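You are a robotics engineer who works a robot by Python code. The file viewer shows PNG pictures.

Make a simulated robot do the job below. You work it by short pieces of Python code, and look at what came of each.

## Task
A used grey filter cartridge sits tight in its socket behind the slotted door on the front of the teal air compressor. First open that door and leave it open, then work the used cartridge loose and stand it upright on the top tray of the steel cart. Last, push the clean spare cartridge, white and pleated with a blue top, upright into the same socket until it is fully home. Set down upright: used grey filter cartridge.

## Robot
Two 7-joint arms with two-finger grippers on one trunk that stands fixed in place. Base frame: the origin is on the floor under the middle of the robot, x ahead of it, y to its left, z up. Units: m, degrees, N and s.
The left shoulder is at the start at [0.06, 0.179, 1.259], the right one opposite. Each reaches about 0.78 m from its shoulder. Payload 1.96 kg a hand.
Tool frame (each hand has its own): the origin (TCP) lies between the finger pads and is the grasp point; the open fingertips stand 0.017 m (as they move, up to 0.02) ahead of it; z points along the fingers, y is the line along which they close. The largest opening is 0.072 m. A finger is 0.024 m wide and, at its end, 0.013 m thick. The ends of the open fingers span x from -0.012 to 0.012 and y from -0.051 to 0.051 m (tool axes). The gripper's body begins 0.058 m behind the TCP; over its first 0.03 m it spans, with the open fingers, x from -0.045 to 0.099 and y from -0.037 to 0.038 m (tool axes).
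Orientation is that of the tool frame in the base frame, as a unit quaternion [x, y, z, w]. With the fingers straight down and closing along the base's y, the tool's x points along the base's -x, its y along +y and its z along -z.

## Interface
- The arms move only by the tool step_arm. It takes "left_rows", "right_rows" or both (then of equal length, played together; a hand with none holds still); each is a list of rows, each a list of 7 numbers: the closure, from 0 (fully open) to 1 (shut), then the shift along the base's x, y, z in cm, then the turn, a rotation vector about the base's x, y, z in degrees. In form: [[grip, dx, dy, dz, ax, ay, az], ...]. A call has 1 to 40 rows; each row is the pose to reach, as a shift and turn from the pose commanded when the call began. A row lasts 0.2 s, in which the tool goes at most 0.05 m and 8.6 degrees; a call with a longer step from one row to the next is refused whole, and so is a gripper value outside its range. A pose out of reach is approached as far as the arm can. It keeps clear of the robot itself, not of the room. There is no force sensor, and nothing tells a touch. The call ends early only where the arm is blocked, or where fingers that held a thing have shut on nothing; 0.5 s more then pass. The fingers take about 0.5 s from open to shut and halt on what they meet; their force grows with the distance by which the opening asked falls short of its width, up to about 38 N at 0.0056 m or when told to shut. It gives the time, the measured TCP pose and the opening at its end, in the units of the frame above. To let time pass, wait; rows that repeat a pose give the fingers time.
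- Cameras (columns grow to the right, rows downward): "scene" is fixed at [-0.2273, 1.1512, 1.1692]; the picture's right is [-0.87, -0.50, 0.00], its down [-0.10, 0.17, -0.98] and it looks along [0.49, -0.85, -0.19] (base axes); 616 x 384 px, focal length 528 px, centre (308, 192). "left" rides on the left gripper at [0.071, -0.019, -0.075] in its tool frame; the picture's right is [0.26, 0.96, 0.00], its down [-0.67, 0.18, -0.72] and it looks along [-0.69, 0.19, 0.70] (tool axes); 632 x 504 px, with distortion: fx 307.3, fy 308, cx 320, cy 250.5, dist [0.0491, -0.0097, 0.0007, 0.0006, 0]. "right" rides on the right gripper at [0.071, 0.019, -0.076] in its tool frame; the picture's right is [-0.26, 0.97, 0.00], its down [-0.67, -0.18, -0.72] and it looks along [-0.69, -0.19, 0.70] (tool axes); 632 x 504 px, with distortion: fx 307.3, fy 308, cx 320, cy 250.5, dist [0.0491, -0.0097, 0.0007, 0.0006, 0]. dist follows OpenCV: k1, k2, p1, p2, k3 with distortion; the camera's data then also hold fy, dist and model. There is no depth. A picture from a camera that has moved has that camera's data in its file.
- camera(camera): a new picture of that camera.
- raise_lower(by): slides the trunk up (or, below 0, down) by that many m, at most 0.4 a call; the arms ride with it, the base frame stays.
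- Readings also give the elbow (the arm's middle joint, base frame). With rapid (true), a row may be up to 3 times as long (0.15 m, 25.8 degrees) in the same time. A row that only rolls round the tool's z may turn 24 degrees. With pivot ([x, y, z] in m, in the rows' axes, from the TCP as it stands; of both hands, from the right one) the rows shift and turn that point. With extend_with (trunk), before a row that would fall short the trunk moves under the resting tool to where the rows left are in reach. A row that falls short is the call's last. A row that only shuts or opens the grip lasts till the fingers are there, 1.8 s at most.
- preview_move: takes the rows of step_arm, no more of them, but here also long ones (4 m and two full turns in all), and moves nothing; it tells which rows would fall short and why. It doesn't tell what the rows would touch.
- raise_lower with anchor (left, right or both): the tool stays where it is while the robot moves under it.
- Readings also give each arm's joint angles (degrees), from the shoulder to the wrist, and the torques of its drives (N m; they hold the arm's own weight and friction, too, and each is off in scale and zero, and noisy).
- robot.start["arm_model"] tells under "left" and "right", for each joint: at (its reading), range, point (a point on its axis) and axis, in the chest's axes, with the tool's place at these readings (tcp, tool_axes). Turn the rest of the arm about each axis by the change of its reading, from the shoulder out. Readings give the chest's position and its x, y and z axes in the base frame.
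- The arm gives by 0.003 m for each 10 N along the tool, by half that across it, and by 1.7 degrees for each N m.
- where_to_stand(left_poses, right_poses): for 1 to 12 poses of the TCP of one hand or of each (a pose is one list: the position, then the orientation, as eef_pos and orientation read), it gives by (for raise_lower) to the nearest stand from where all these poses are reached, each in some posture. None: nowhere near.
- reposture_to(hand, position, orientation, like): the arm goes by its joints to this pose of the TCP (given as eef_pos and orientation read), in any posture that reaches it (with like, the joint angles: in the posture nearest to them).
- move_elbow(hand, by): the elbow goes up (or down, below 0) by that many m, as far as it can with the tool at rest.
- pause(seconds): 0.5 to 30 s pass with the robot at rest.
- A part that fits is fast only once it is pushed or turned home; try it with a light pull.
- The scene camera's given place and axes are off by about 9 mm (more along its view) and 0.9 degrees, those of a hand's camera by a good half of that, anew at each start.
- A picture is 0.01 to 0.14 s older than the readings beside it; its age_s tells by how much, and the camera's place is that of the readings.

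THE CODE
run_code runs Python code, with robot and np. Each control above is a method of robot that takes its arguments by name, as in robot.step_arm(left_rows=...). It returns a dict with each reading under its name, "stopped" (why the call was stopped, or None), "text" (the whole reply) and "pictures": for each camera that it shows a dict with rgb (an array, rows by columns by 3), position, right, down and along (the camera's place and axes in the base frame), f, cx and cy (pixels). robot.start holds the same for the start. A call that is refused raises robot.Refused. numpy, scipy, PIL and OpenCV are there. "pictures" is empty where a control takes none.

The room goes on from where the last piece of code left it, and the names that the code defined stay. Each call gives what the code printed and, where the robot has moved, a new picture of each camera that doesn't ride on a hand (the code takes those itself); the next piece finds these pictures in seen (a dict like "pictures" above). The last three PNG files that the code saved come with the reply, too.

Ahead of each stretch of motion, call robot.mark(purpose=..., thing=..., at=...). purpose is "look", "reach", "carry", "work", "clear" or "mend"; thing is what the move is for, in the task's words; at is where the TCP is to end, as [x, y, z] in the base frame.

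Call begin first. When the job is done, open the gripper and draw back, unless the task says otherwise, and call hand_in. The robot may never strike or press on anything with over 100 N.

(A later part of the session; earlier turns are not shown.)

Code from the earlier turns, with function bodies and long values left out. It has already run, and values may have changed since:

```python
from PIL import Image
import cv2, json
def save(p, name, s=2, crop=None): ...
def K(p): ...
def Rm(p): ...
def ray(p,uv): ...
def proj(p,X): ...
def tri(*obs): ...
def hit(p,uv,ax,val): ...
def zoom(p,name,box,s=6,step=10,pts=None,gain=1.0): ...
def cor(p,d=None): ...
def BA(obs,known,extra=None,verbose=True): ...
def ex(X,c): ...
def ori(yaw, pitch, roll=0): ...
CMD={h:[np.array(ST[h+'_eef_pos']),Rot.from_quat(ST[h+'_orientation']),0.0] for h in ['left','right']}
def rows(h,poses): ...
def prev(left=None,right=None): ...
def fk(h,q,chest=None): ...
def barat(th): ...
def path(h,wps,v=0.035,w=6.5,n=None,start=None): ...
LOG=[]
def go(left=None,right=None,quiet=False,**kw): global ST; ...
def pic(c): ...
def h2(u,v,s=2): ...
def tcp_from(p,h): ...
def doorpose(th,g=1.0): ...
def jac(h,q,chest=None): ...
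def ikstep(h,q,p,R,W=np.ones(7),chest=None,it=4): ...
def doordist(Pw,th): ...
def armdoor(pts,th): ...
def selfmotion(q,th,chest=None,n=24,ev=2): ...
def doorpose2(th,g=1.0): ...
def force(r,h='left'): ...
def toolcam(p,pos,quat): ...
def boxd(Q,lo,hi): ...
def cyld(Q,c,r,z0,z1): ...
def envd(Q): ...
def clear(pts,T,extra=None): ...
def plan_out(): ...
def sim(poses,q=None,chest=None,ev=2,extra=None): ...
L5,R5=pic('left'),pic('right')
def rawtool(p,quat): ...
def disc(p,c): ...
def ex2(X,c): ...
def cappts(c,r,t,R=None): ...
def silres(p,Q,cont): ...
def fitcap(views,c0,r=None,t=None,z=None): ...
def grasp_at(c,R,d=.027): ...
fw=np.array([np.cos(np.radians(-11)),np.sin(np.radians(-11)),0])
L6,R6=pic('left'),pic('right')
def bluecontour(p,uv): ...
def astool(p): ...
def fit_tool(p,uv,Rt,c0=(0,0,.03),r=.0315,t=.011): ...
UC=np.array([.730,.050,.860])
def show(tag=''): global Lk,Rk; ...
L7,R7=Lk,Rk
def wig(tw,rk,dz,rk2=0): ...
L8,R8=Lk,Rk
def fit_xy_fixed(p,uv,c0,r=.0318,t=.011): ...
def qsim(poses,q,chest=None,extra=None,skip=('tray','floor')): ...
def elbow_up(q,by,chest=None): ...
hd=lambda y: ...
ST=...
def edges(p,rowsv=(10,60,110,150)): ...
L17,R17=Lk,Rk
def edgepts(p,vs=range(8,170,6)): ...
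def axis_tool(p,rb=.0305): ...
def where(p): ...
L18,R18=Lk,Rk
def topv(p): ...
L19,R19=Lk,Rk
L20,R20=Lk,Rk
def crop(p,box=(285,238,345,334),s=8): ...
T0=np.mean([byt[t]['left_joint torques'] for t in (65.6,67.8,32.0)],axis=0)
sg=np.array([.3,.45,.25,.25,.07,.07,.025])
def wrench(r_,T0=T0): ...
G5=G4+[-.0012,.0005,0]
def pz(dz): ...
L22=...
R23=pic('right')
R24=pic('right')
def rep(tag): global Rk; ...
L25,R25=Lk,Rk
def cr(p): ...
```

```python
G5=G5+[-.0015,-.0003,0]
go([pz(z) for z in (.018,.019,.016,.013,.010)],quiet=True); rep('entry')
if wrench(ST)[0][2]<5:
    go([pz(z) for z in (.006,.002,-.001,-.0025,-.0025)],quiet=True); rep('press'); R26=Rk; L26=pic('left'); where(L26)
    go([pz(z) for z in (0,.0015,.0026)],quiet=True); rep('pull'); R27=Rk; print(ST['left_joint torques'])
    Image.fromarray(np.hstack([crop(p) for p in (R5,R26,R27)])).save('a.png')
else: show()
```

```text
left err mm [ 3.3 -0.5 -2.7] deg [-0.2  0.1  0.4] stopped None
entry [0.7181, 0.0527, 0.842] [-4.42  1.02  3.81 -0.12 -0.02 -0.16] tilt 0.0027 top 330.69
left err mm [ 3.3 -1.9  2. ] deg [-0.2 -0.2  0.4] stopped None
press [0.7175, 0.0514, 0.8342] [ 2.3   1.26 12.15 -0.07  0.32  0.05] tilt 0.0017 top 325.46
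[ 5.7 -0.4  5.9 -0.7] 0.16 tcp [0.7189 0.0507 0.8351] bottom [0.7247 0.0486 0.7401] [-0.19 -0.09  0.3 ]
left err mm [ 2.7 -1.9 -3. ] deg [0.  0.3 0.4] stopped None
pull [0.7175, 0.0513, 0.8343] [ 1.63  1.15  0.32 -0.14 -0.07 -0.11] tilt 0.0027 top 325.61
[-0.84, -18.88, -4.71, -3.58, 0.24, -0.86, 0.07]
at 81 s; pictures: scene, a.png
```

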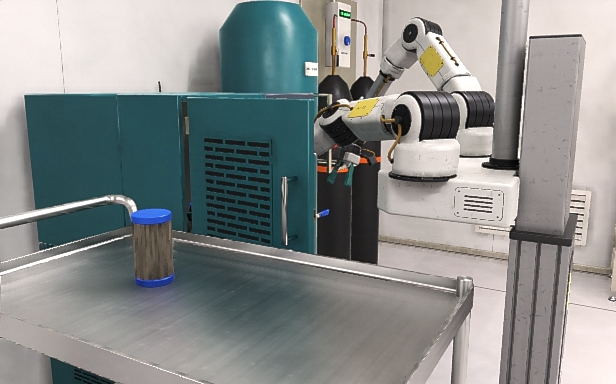

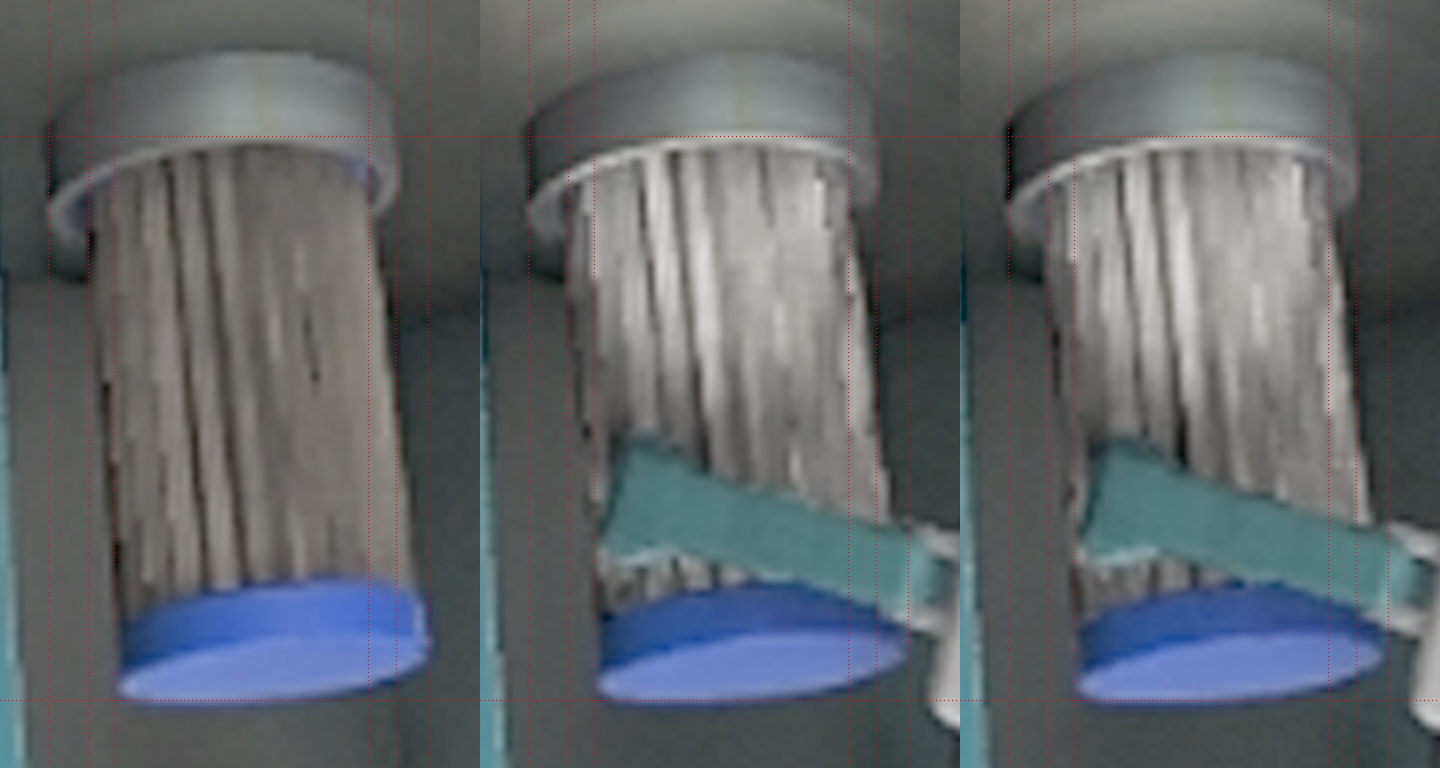

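```python
for i in range(3): print(topv(pic('right')))
go([pz(.0034)],quiet=True); rep('pull'); R28=Rk; print(ST['left_joint torques'],ST['t'])
for i in range(2): print(topv(pic('right')))
```

```text
(np.float64(325.63), array([-0.08,  0.02], dtype=float32), np.float64(325.61))
(np.float64(325.63), array([-0.08,  0.01], dtype=float32), np.float64(325.62))
(np.float64(325.64), array([-0.08,  0.01], dtype=float32), np.float64(325.62))
left err mm [ 4.6 -2.2 -2.1] deg [-0.   0.3  0.5] stopped None
pull [0.7194, 0.051, 0.836] [-4.21  0.43  2.53  0.05 -0.55  0.1 ] tilt 0.0027 top 326.47
[0.27, -19.07, -5.02, -3.9, 0.33, -0.85, 0.08] 80.9
(np.float64(326.36), array([-0.02, -0.11], dtype=float32), np.float64(326.47))
(np.float64(326.36), array([-0.03, -0.12], dtype=float32), np.float64(326.48))
at 81 s; pictures: scene
```

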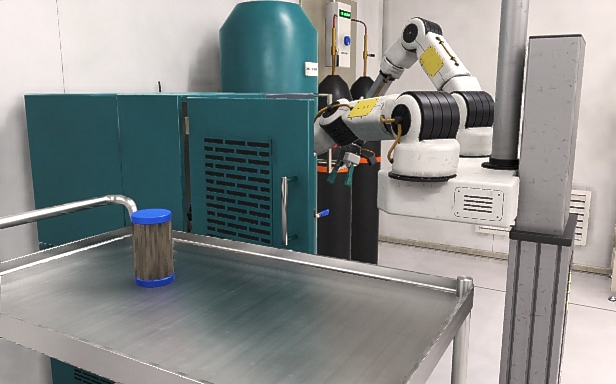

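```python
robot.mark(purpose='work',thing='clean spare cartridge',at=G5.tolist())
go([pz(z) for z in (.012,.03,.05,.06,.055,.04,.028,.022,.019,.016,.013,.011)],quiet=True); rep('entry')
HELD=False
if ST['chest axes'][2][0]>.0023:
    go([pz(z) for z in (.007,.003,0,-.003,-.0048,-.0048)],quiet=True); rep('press')
    go([pz(z) for z in (-.002,.0005,.0016)],quiet=True); rep('unload')
    for z in (.002,.0023,.0026,.0029,.0032,.0035):
        go([pz(z)],quiet=True); rep(z); print('    ',ST['t'],ST['left_joint torques'],ST['chest position'])
        tv=topv(Rk)[2]
        if ST['chest axes'][2][0]>=.00295 and tv<326.0: HELD=True; break
        if tv>326.2: break
    print('HELD',HELD)
else: show()
```

```text
left err mm [ 2.1 -3.5  3.2] deg [-0.3  0.   0.3] stopped None
entry [0.7169, 0.0497, 0.8489] [-7.05  3.04 19.52 -0.28  0.15 -0.09] tilt 0.0011 top 334.32
at 84 s; pictures: scene, a.png, b.png
```

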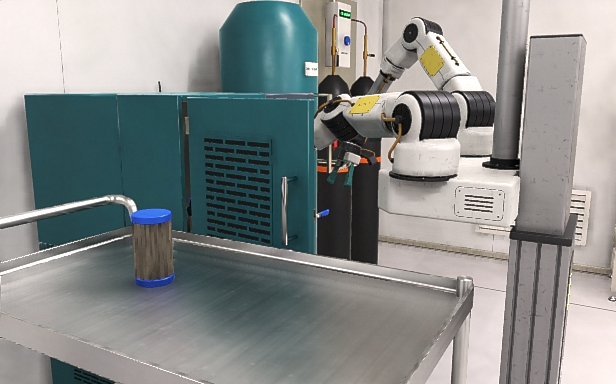

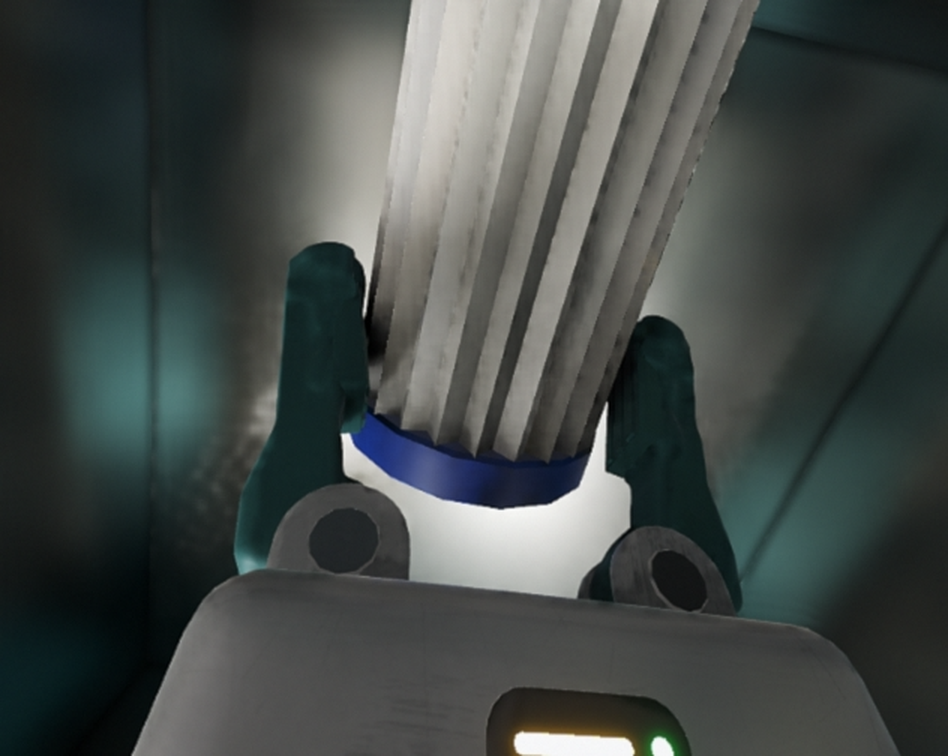

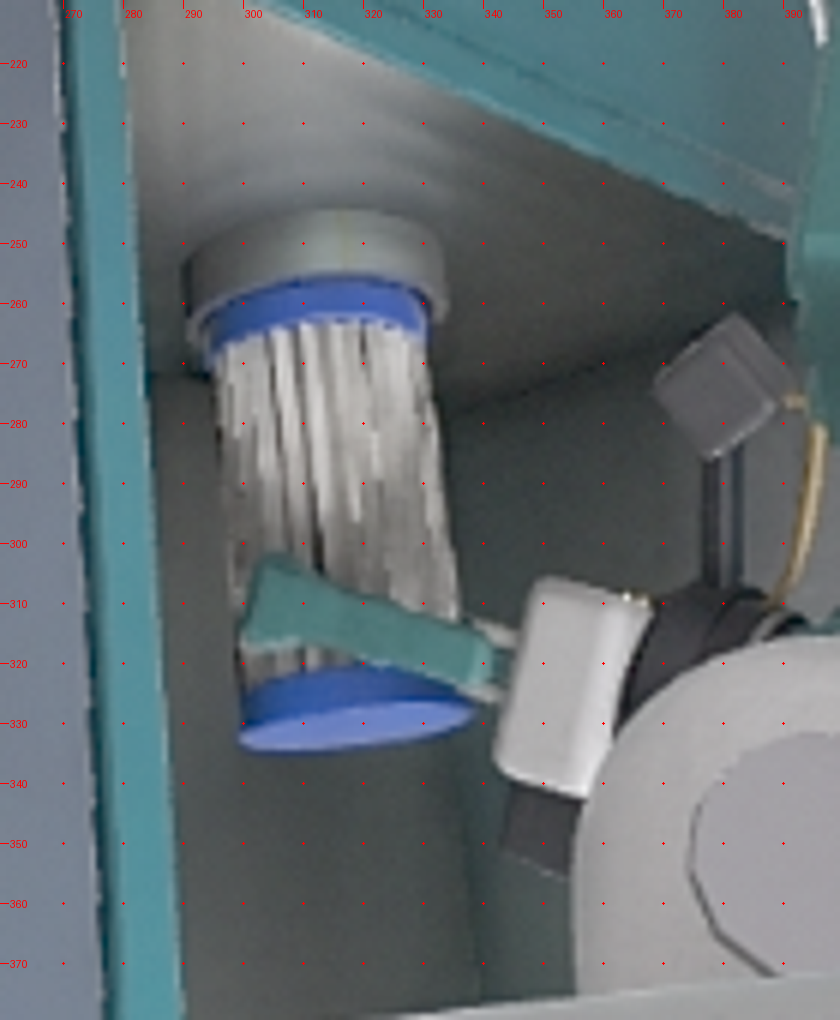

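```python
where(Lk)
G5=G5+[.0003,.0012,0]
go([pz(z) for z in (.017,.019,.0175,.015,.013,.011)],quiet=True); rep('entry')
HELD=False
if ST['chest axes'][2][0]>.0023:
    go([pz(z) for z in (.007,.003,0,-.003,-.0048,-.0048)],quiet=True); rep('press'); R30=Rk; L30=pic('left'); where(L30)
    go([pz(z) for z in (-.002,.0005,.0016)],quiet=True); rep('unload'); print('    ',ST['t'],ST['left_joint torques'],ST['chest position'])
    for z in (.002,.0023,.0026,.0029,.0032,.0035):
        go([pz(z)],quiet=True); rep(z); print('    ',ST['t'],ST['left_joint torques'],ST['chest position'])
        tv=topv(Rk)[2]
        if ST['chest axes'][2][0]>=.00295 and tv<326.0: HELD=True; break
        if tv>326.2: break
    print('HELD',HELD)
    Image.fromarray(np.hstack([crop(p) for p in (R5,R30,Rk)])).save('a.png')
else: show()
```

```text
[ 5.9 -0.4  5.8 -0.6] 0.2 tcp [0.7182 0.0495 0.8496] bottom [0.7241 0.0472 0.7547] [-0.38 -0.17  0.31]
left err mm [ 3.6 -0.8 -2.2] deg [-0.   0.3  0.6] stopped None
entry [0.7187, 0.0536, 0.8435] [ 0.07  0.28  1.19 -0.01  0.23 -0.05] tilt 0.0028 top 331.62
left err mm [ 4.6 -1.6  4.9] deg [-0.2 -0.4  0.5] stopped None
press [0.7186, 0.053, 0.8348] [-3.08  0.61 17.26  0.11 -0.26  0.33] tilt 0.0016 top 325.51
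[ 5.6 -0.4  5.9 -0.6] 0.11 tcp [0.7175 0.0531 0.834 ] bottom [0.7231 0.0512 0.739 ] [-0.17  0.07  0.27]
left err mm [ 3.4 -1.3 -1.5] deg [-0.   0.3  0.5] stopped None
unload [0.7185, 0.0531, 0.8348] [ 1.19  0.41  4.21 -0.08  0.61 -0.22] tilt 0.0027 top 325.68
     87.1 [-0.32, -16.76, -4.5, -2.71, 0.26, -0.63, -0.01] [0.0027, -0.0006, 1.119]
left err mm [ 3.  -1.2 -1.8] deg [-0.2  0.1  0.2] stopped None
0.002 [0.7181, 0.0532, 0.8349] [ 1.58 -0.71  0.51  0.1  -0.15  0.11] tilt 0.0031 top 325.74
     87.6 [0.19, -18.45, -5.01, -2.91, 0.21, -0.68, 0.05] [0.0031, -0.0006, 1.119]
HELD True
at 88 s; pictures: scene, a.png
```

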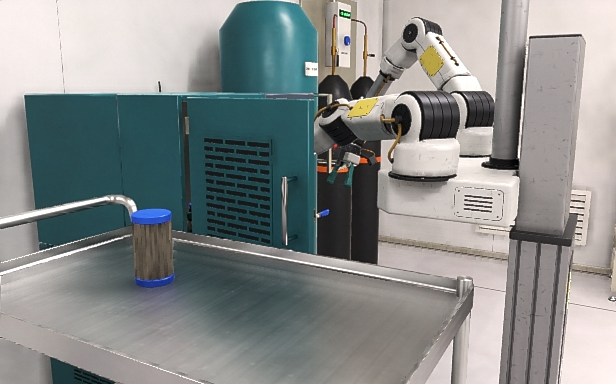

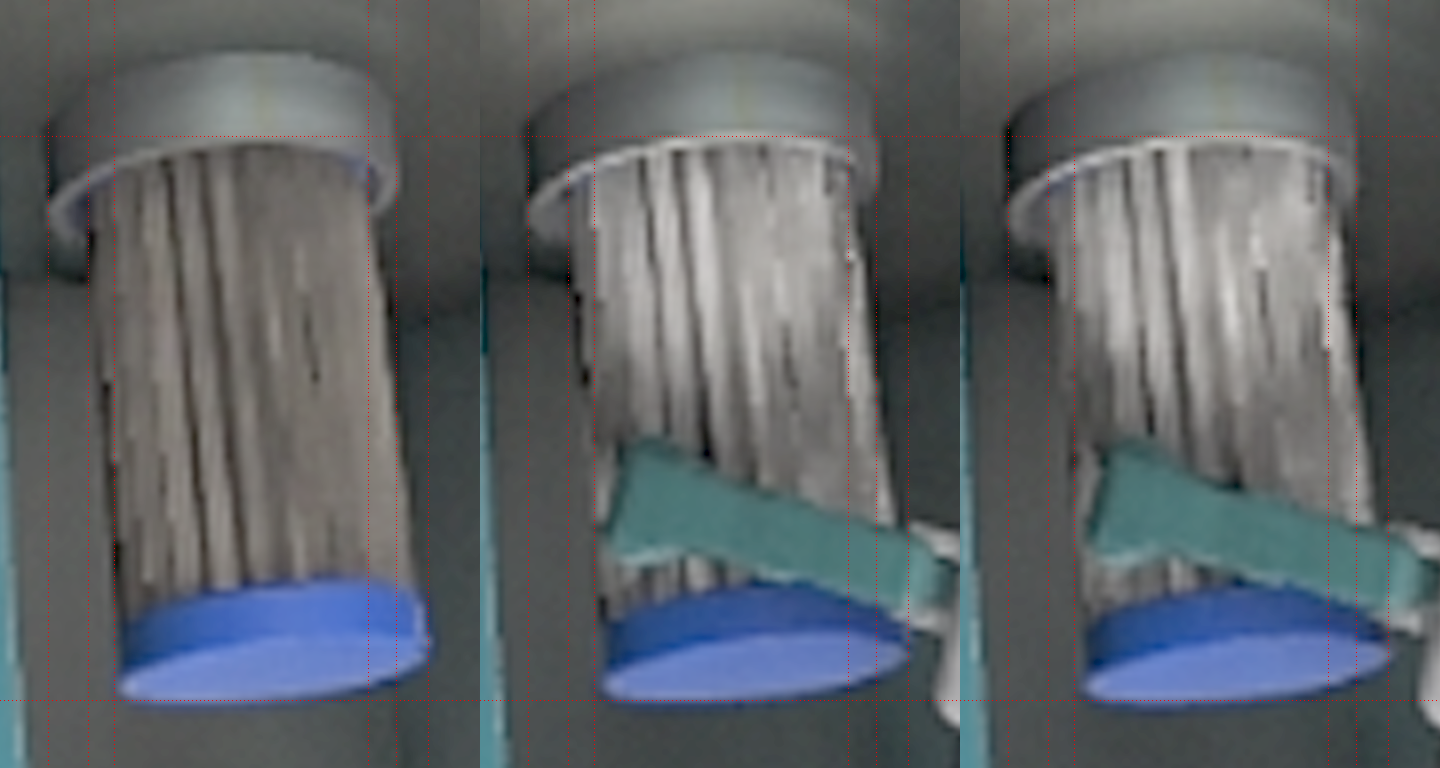

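```python
dv=np.array([-0.04,0.56,0.26,0.155,-0.054,0.08,0])
def fz(r_): 
    dt=np.array(r_['left_joint torques'])-T0; return round(float((dt/sg)@(dv/sg)/((dv/sg)@(dv/sg))),1)
print([(r_['t'],fz(r_)) for r_ in LOG if r_['left_eef_pos'][0]>.7])
HELD=False
for z in (.0023,.0026,.0029,.0032,.0035,.0038):
    go([pz(z)],quiet=True); rep(z); print('    ',ST['t'],'F',fz(ST),ST['left_joint torques'])
    tv=topv(Rk)[2]
    if fz(ST)<-2.0 and tv<326.1: HELD=True; break
    if tv>326.35: break
print('HELD',HELD)
```

```text
[(29.9, 4.0), (32.0, 0.4), (34.1, 0.7), (63.0, 0.6), (64.3, 12.1), (65.6, 0.3), (66.9, 25.9), (67.8, -0.7), (69.6, 0.3), (70.6, 3.4), (71.6, 40.3), (73.2, 0.1), (74.7, 0.4), (77.2, 7.8), (78.7, 0.8), (79.8, 14.8), (80.5, 1.7), (80.9, 0.9), (83.7, 16.1), (85.1, 0.6), (86.4, 18.1), (87.1, 4.2), (87.6, 2.6)]
left err mm [ 3.  -1.3 -1.8] deg [-0.1  0.1  0.3] stopped None
0.0023 [0.7181, 0.0531, 0.8352] [-1.75  0.28  1.55  0.03 -0.35  0.08] tilt 0.0029 top 325.81
     88.0 F 1.2 [0.03, -18.95, -5.0, -3.65, 0.29, -0.84, 0.07]
left err mm [ 1.7 -2.3 -2.6] deg [-0.   0.3  0.5] stopped None
0.0026 [0.7168, 0.0521, 0.8347] [-4.49  0.04  2.75  0.11 -0.75  0.24] tilt 0.0028 top 326.04
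     88.3 F 1.5 [0.3, -18.57, -5.15, -3.75, 0.24, -0.79, 0.08]
left err mm [ 3.9 -1.8 -3.3] deg [0.1 0.4 0.5] stopped None
0.0029 [0.719, 0.0526, 0.8343] [-4.33  0.36  2.59  0.08 -0.65  0.19] tilt 0.0027 top 326.3
     88.7 F 1.1 [0.31, -19.15, -4.86, -3.9, 0.28, -0.86, 0.08]
left err mm [ 4.  -1.9 -3.4] deg [0.1 0.4 0.5] stopped None
0.0032 [0.7191, 0.0525, 0.8345] [-2.34  0.22  2.18  0.07 -0.12  0.08] tilt 0.0027 top 326.39
     89.0 F 0.7 [0.04, -18.71, -5.23, -3.74, 0.36, -0.94, 0.05]
HELD False
at 89 s; pictures: scene
```

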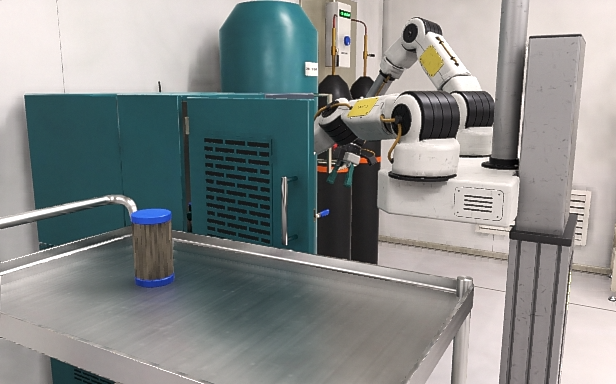

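```python
G5=G5+[.0004,-.0004,0]
robot.mark(purpose='work',thing='clean spare cartridge',at=G5.tolist())
go([pz(z) for z in (.001,-.003,-.008,-.012,-.014,-.014)],quiet=True); rep('press'); print('F',fz(ST),ST['left_grip_width']); R31=Rk
go([pz(z) for z in (-.010,-.005,-.001,.0008)],quiet=True); rep('eased'); print('F',fz(ST)); R32=Rk
Image.fromarray(np.hstack([crop(p) for p in (R5,R31,R32)])).save('a.png')
```

```text
left err mm [ 5.2 -1.6 13.5] deg [-0.3 -1.5  0.4] stopped None
press [0.7178, 0.0529, 0.8342] [-2.72  2.92 45.01  0.1   0.57  0.4 ] tilt -0.001 top 325.26
F 47.4 0.0661
left err mm [ 2.5 -0.9 -1.4] deg [-0.2  0.5  0.3] stopped None
eased [0.718, 0.0531, 0.8341] [-5.51  0.09  8.58  0.08  0.16  0.01] tilt 0.0019 top 325.52
F 4.9
at 91 s; pictures: scene, a.png
```

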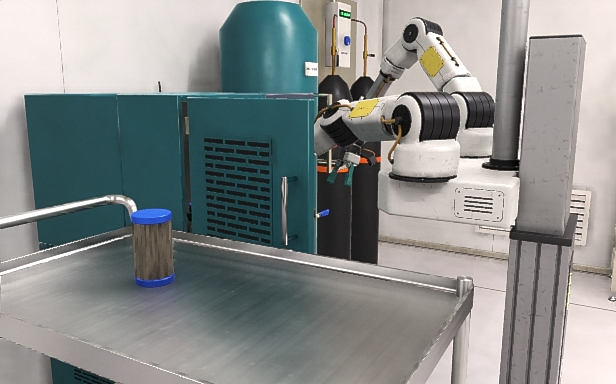

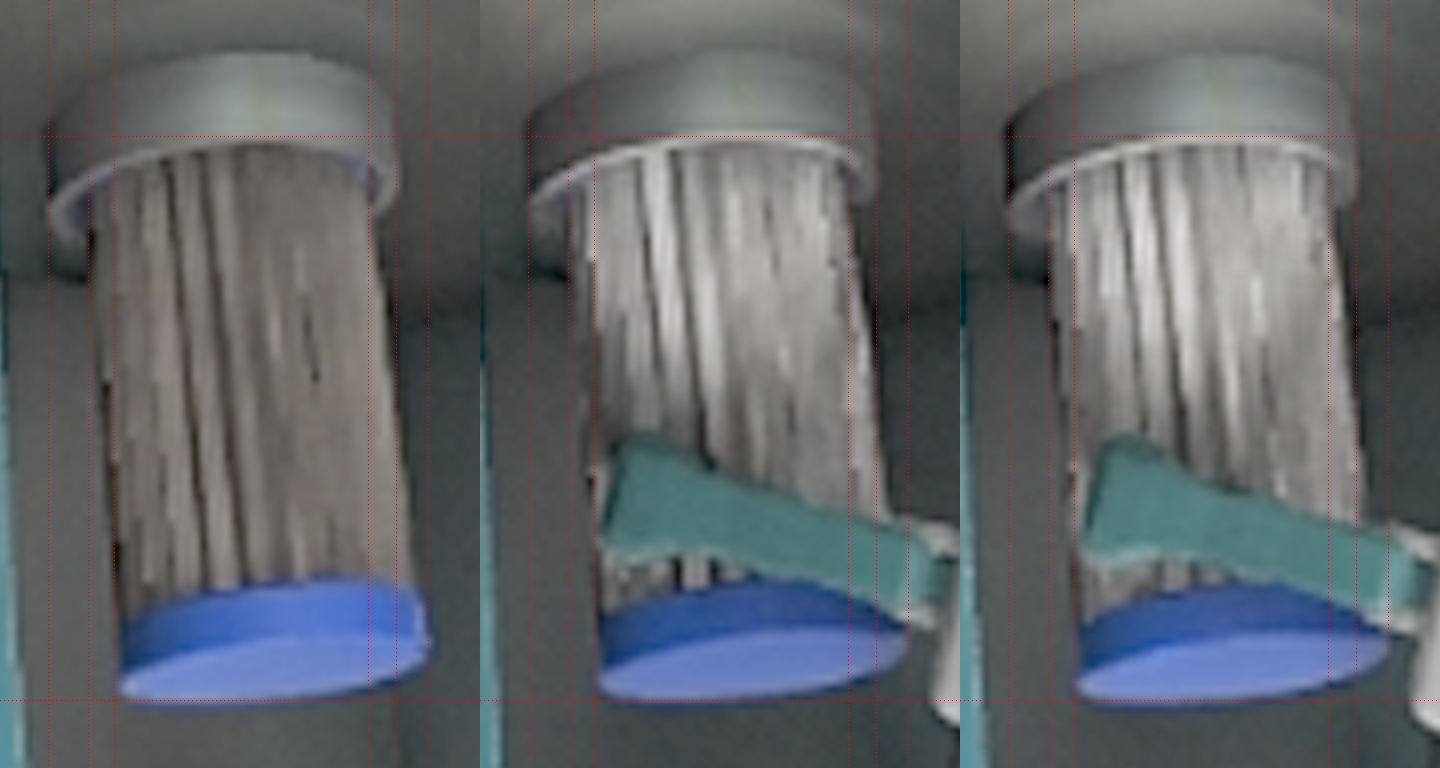

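```python
p0,R0_,_=CMD['left']; p0=p0.copy()
END=p0-fw*.185+[0,0,.045]
robot.mark(purpose='clear',thing='clean spare cartridge',at=END.tolist())
Z=[(p0,R0_,0)]+[(p0-fw*d+[0,0,z],R0_,0) for d,z in ((.006,0),(.02,.001),(.045,.004),(.08,.012),(.118,.024),(.152,.035),(.175,.042),(.185,.045))]
q,a=qsim(Z,np.array(ST['left_joint angles'])); print(q.round(0),a)
if a[0][0]>.03: go(Z)
show(); print(topv(Rk))
print('spare',fit_xy_fixed(Rk,(319,314),UC),'used was',fit_xy_fixed(R6,(319,314),UC))
uv=proj(cor(Lk),UC-fw*.03-[0,0,.005])[0]; print(fitcap([(Lk,uv),(Rk,(319,317))],UC))
Sf=pic('scene'); print(fit_xy_fixed(Sf,(152,283),[.4123,.5349,.8615]))
Image.fromarray(np.hstack([crop(p) for p in (R5,Rk)])).save('c.png')
```

```text
[-59.  71. -47. 121.   2. -57.  50.] ((0.06, 'wrist', 'door', 8), 26, 12)
t: 93.9
left_eef_pos: [0.5356, 0.0874, 0.8768]
left_orientation: [0.078, 0.839, -0.048, 0.536]
left_grip_width: 0.0722
left_joint angles: [-59.2, 70.3, -46.3, 120.5, 2.6, -55.6, 48.6]
left_joint torques: [0.21, -11.55, -5.38, -1.32, 0.48, -0.79, 0.05]
left_elbow: [0.2168, -0.0347, 1.1868]
right_eef_pos: [0.4551, -0.2701, 0.9015]
right_orientation: [-0.507, 0.84, 0.102, 0.164]
right_grip_width: 0.0721
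right_joint angles: [35.8, 37.1, 14.6, 109.6, 23.9, 35.3, -106.2]
right_joint torques: [0.11, -12.55, 1.01, -3.62, 0.16, 0.22, -0.12]
right_elbow: [0.2201, -0.2794, 1.3138]
left joints allow a turn about the tool's z of: [70.0, -300.0]
trunk travel left (down, up): [-0.664, 0.326]
chest position: [0.0022, -0.0001, 1.1194]
chest axes: [[1.0, 0.0, -0.0018], [0.0, 1.0, 0.0011], [0.0018, -0.0011, 1.0]]
left err mm [ 1.7 -1.9 -3.7] deg [0.2 0.1 0.5] stopped None
(np.float64(325.55), array([-0.24, -0.08], dtype=float32), np.float64(325.63))
spare (array([0.7286, 0.0512, 0.8611]), np.float64(0.16), 0.4) used was (array([0.7279, 0.0519, 0.8623]), np.float64(0.22), 0.43)
(array([0.7299, 0.0502, 0.8595, 0.0319, 0.0107]), 0.86)
(array([0.4121, 0.5347, 0.8607]), np.float64(0.12), 0.38)
at 94 s; pictures: scene, a.png, b.png, c.png
```

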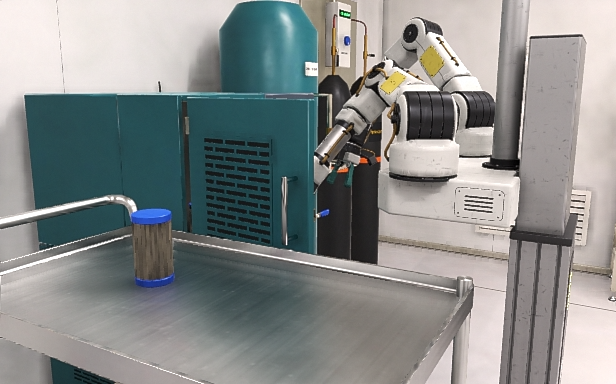

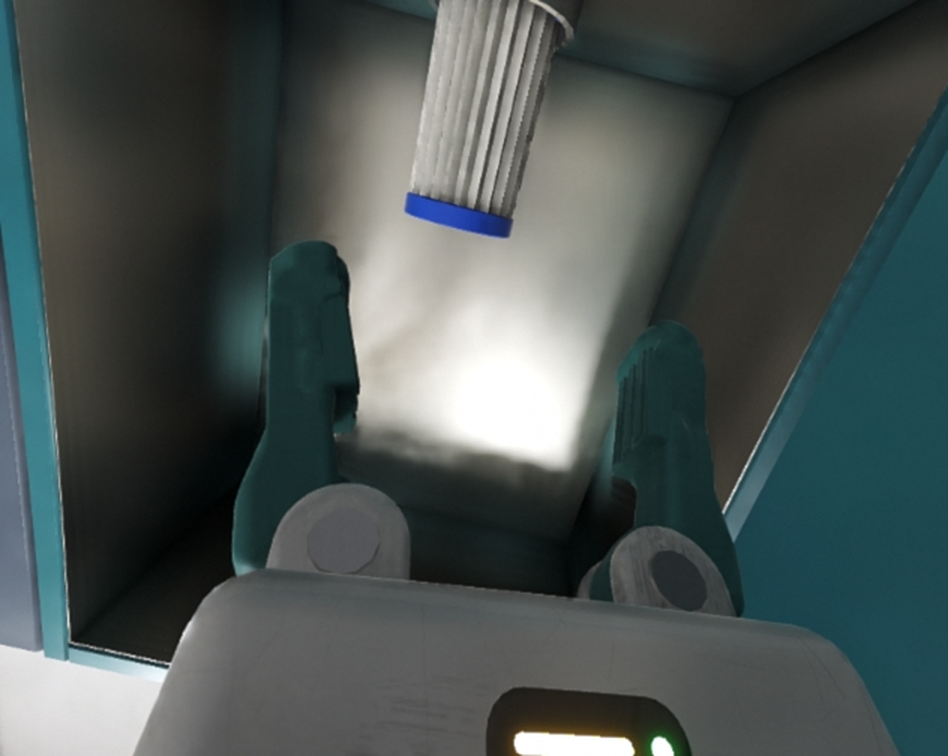

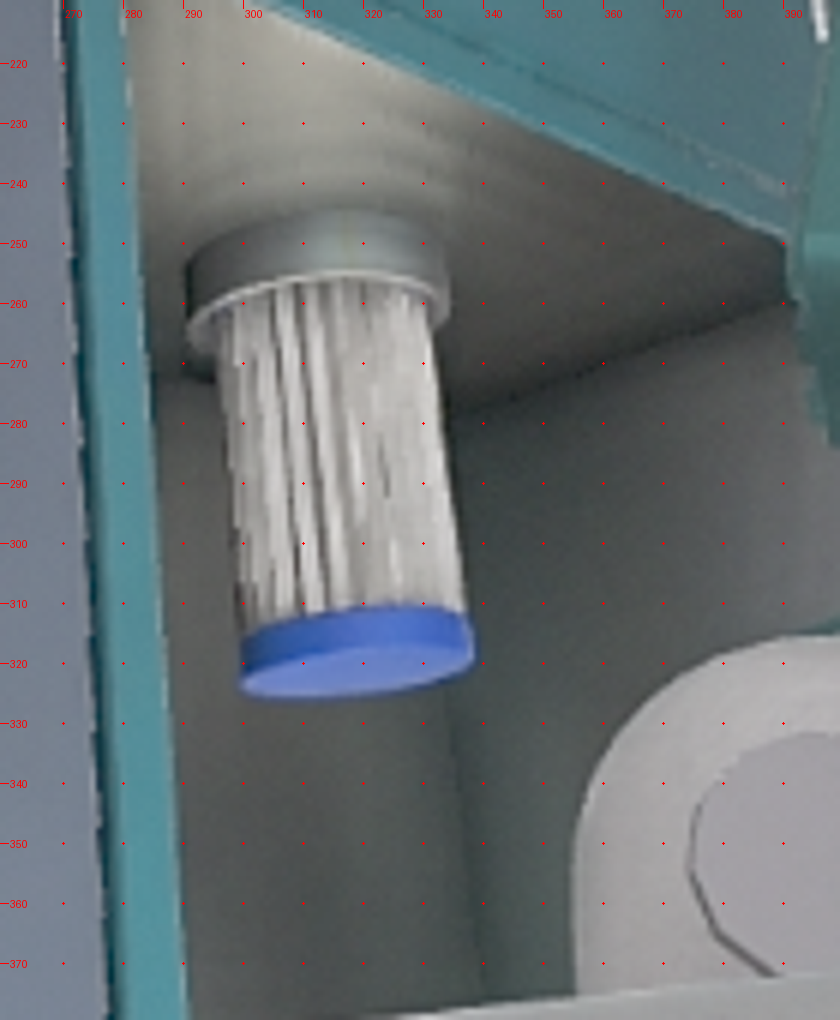

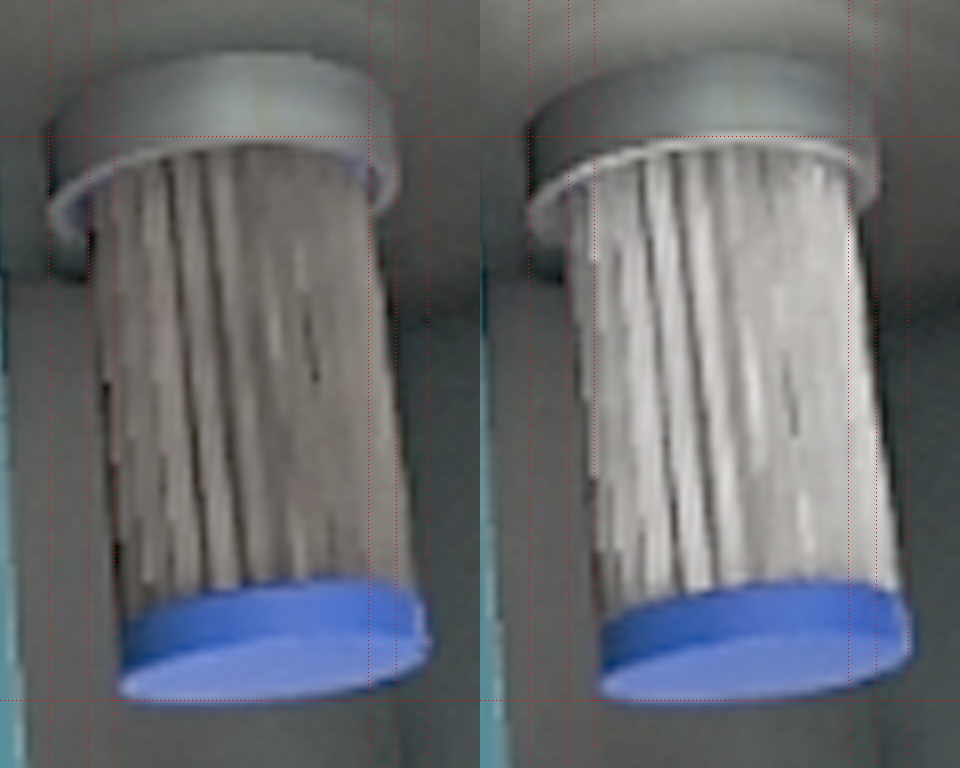

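Request:
hand_in()

```text
Handed in.
```

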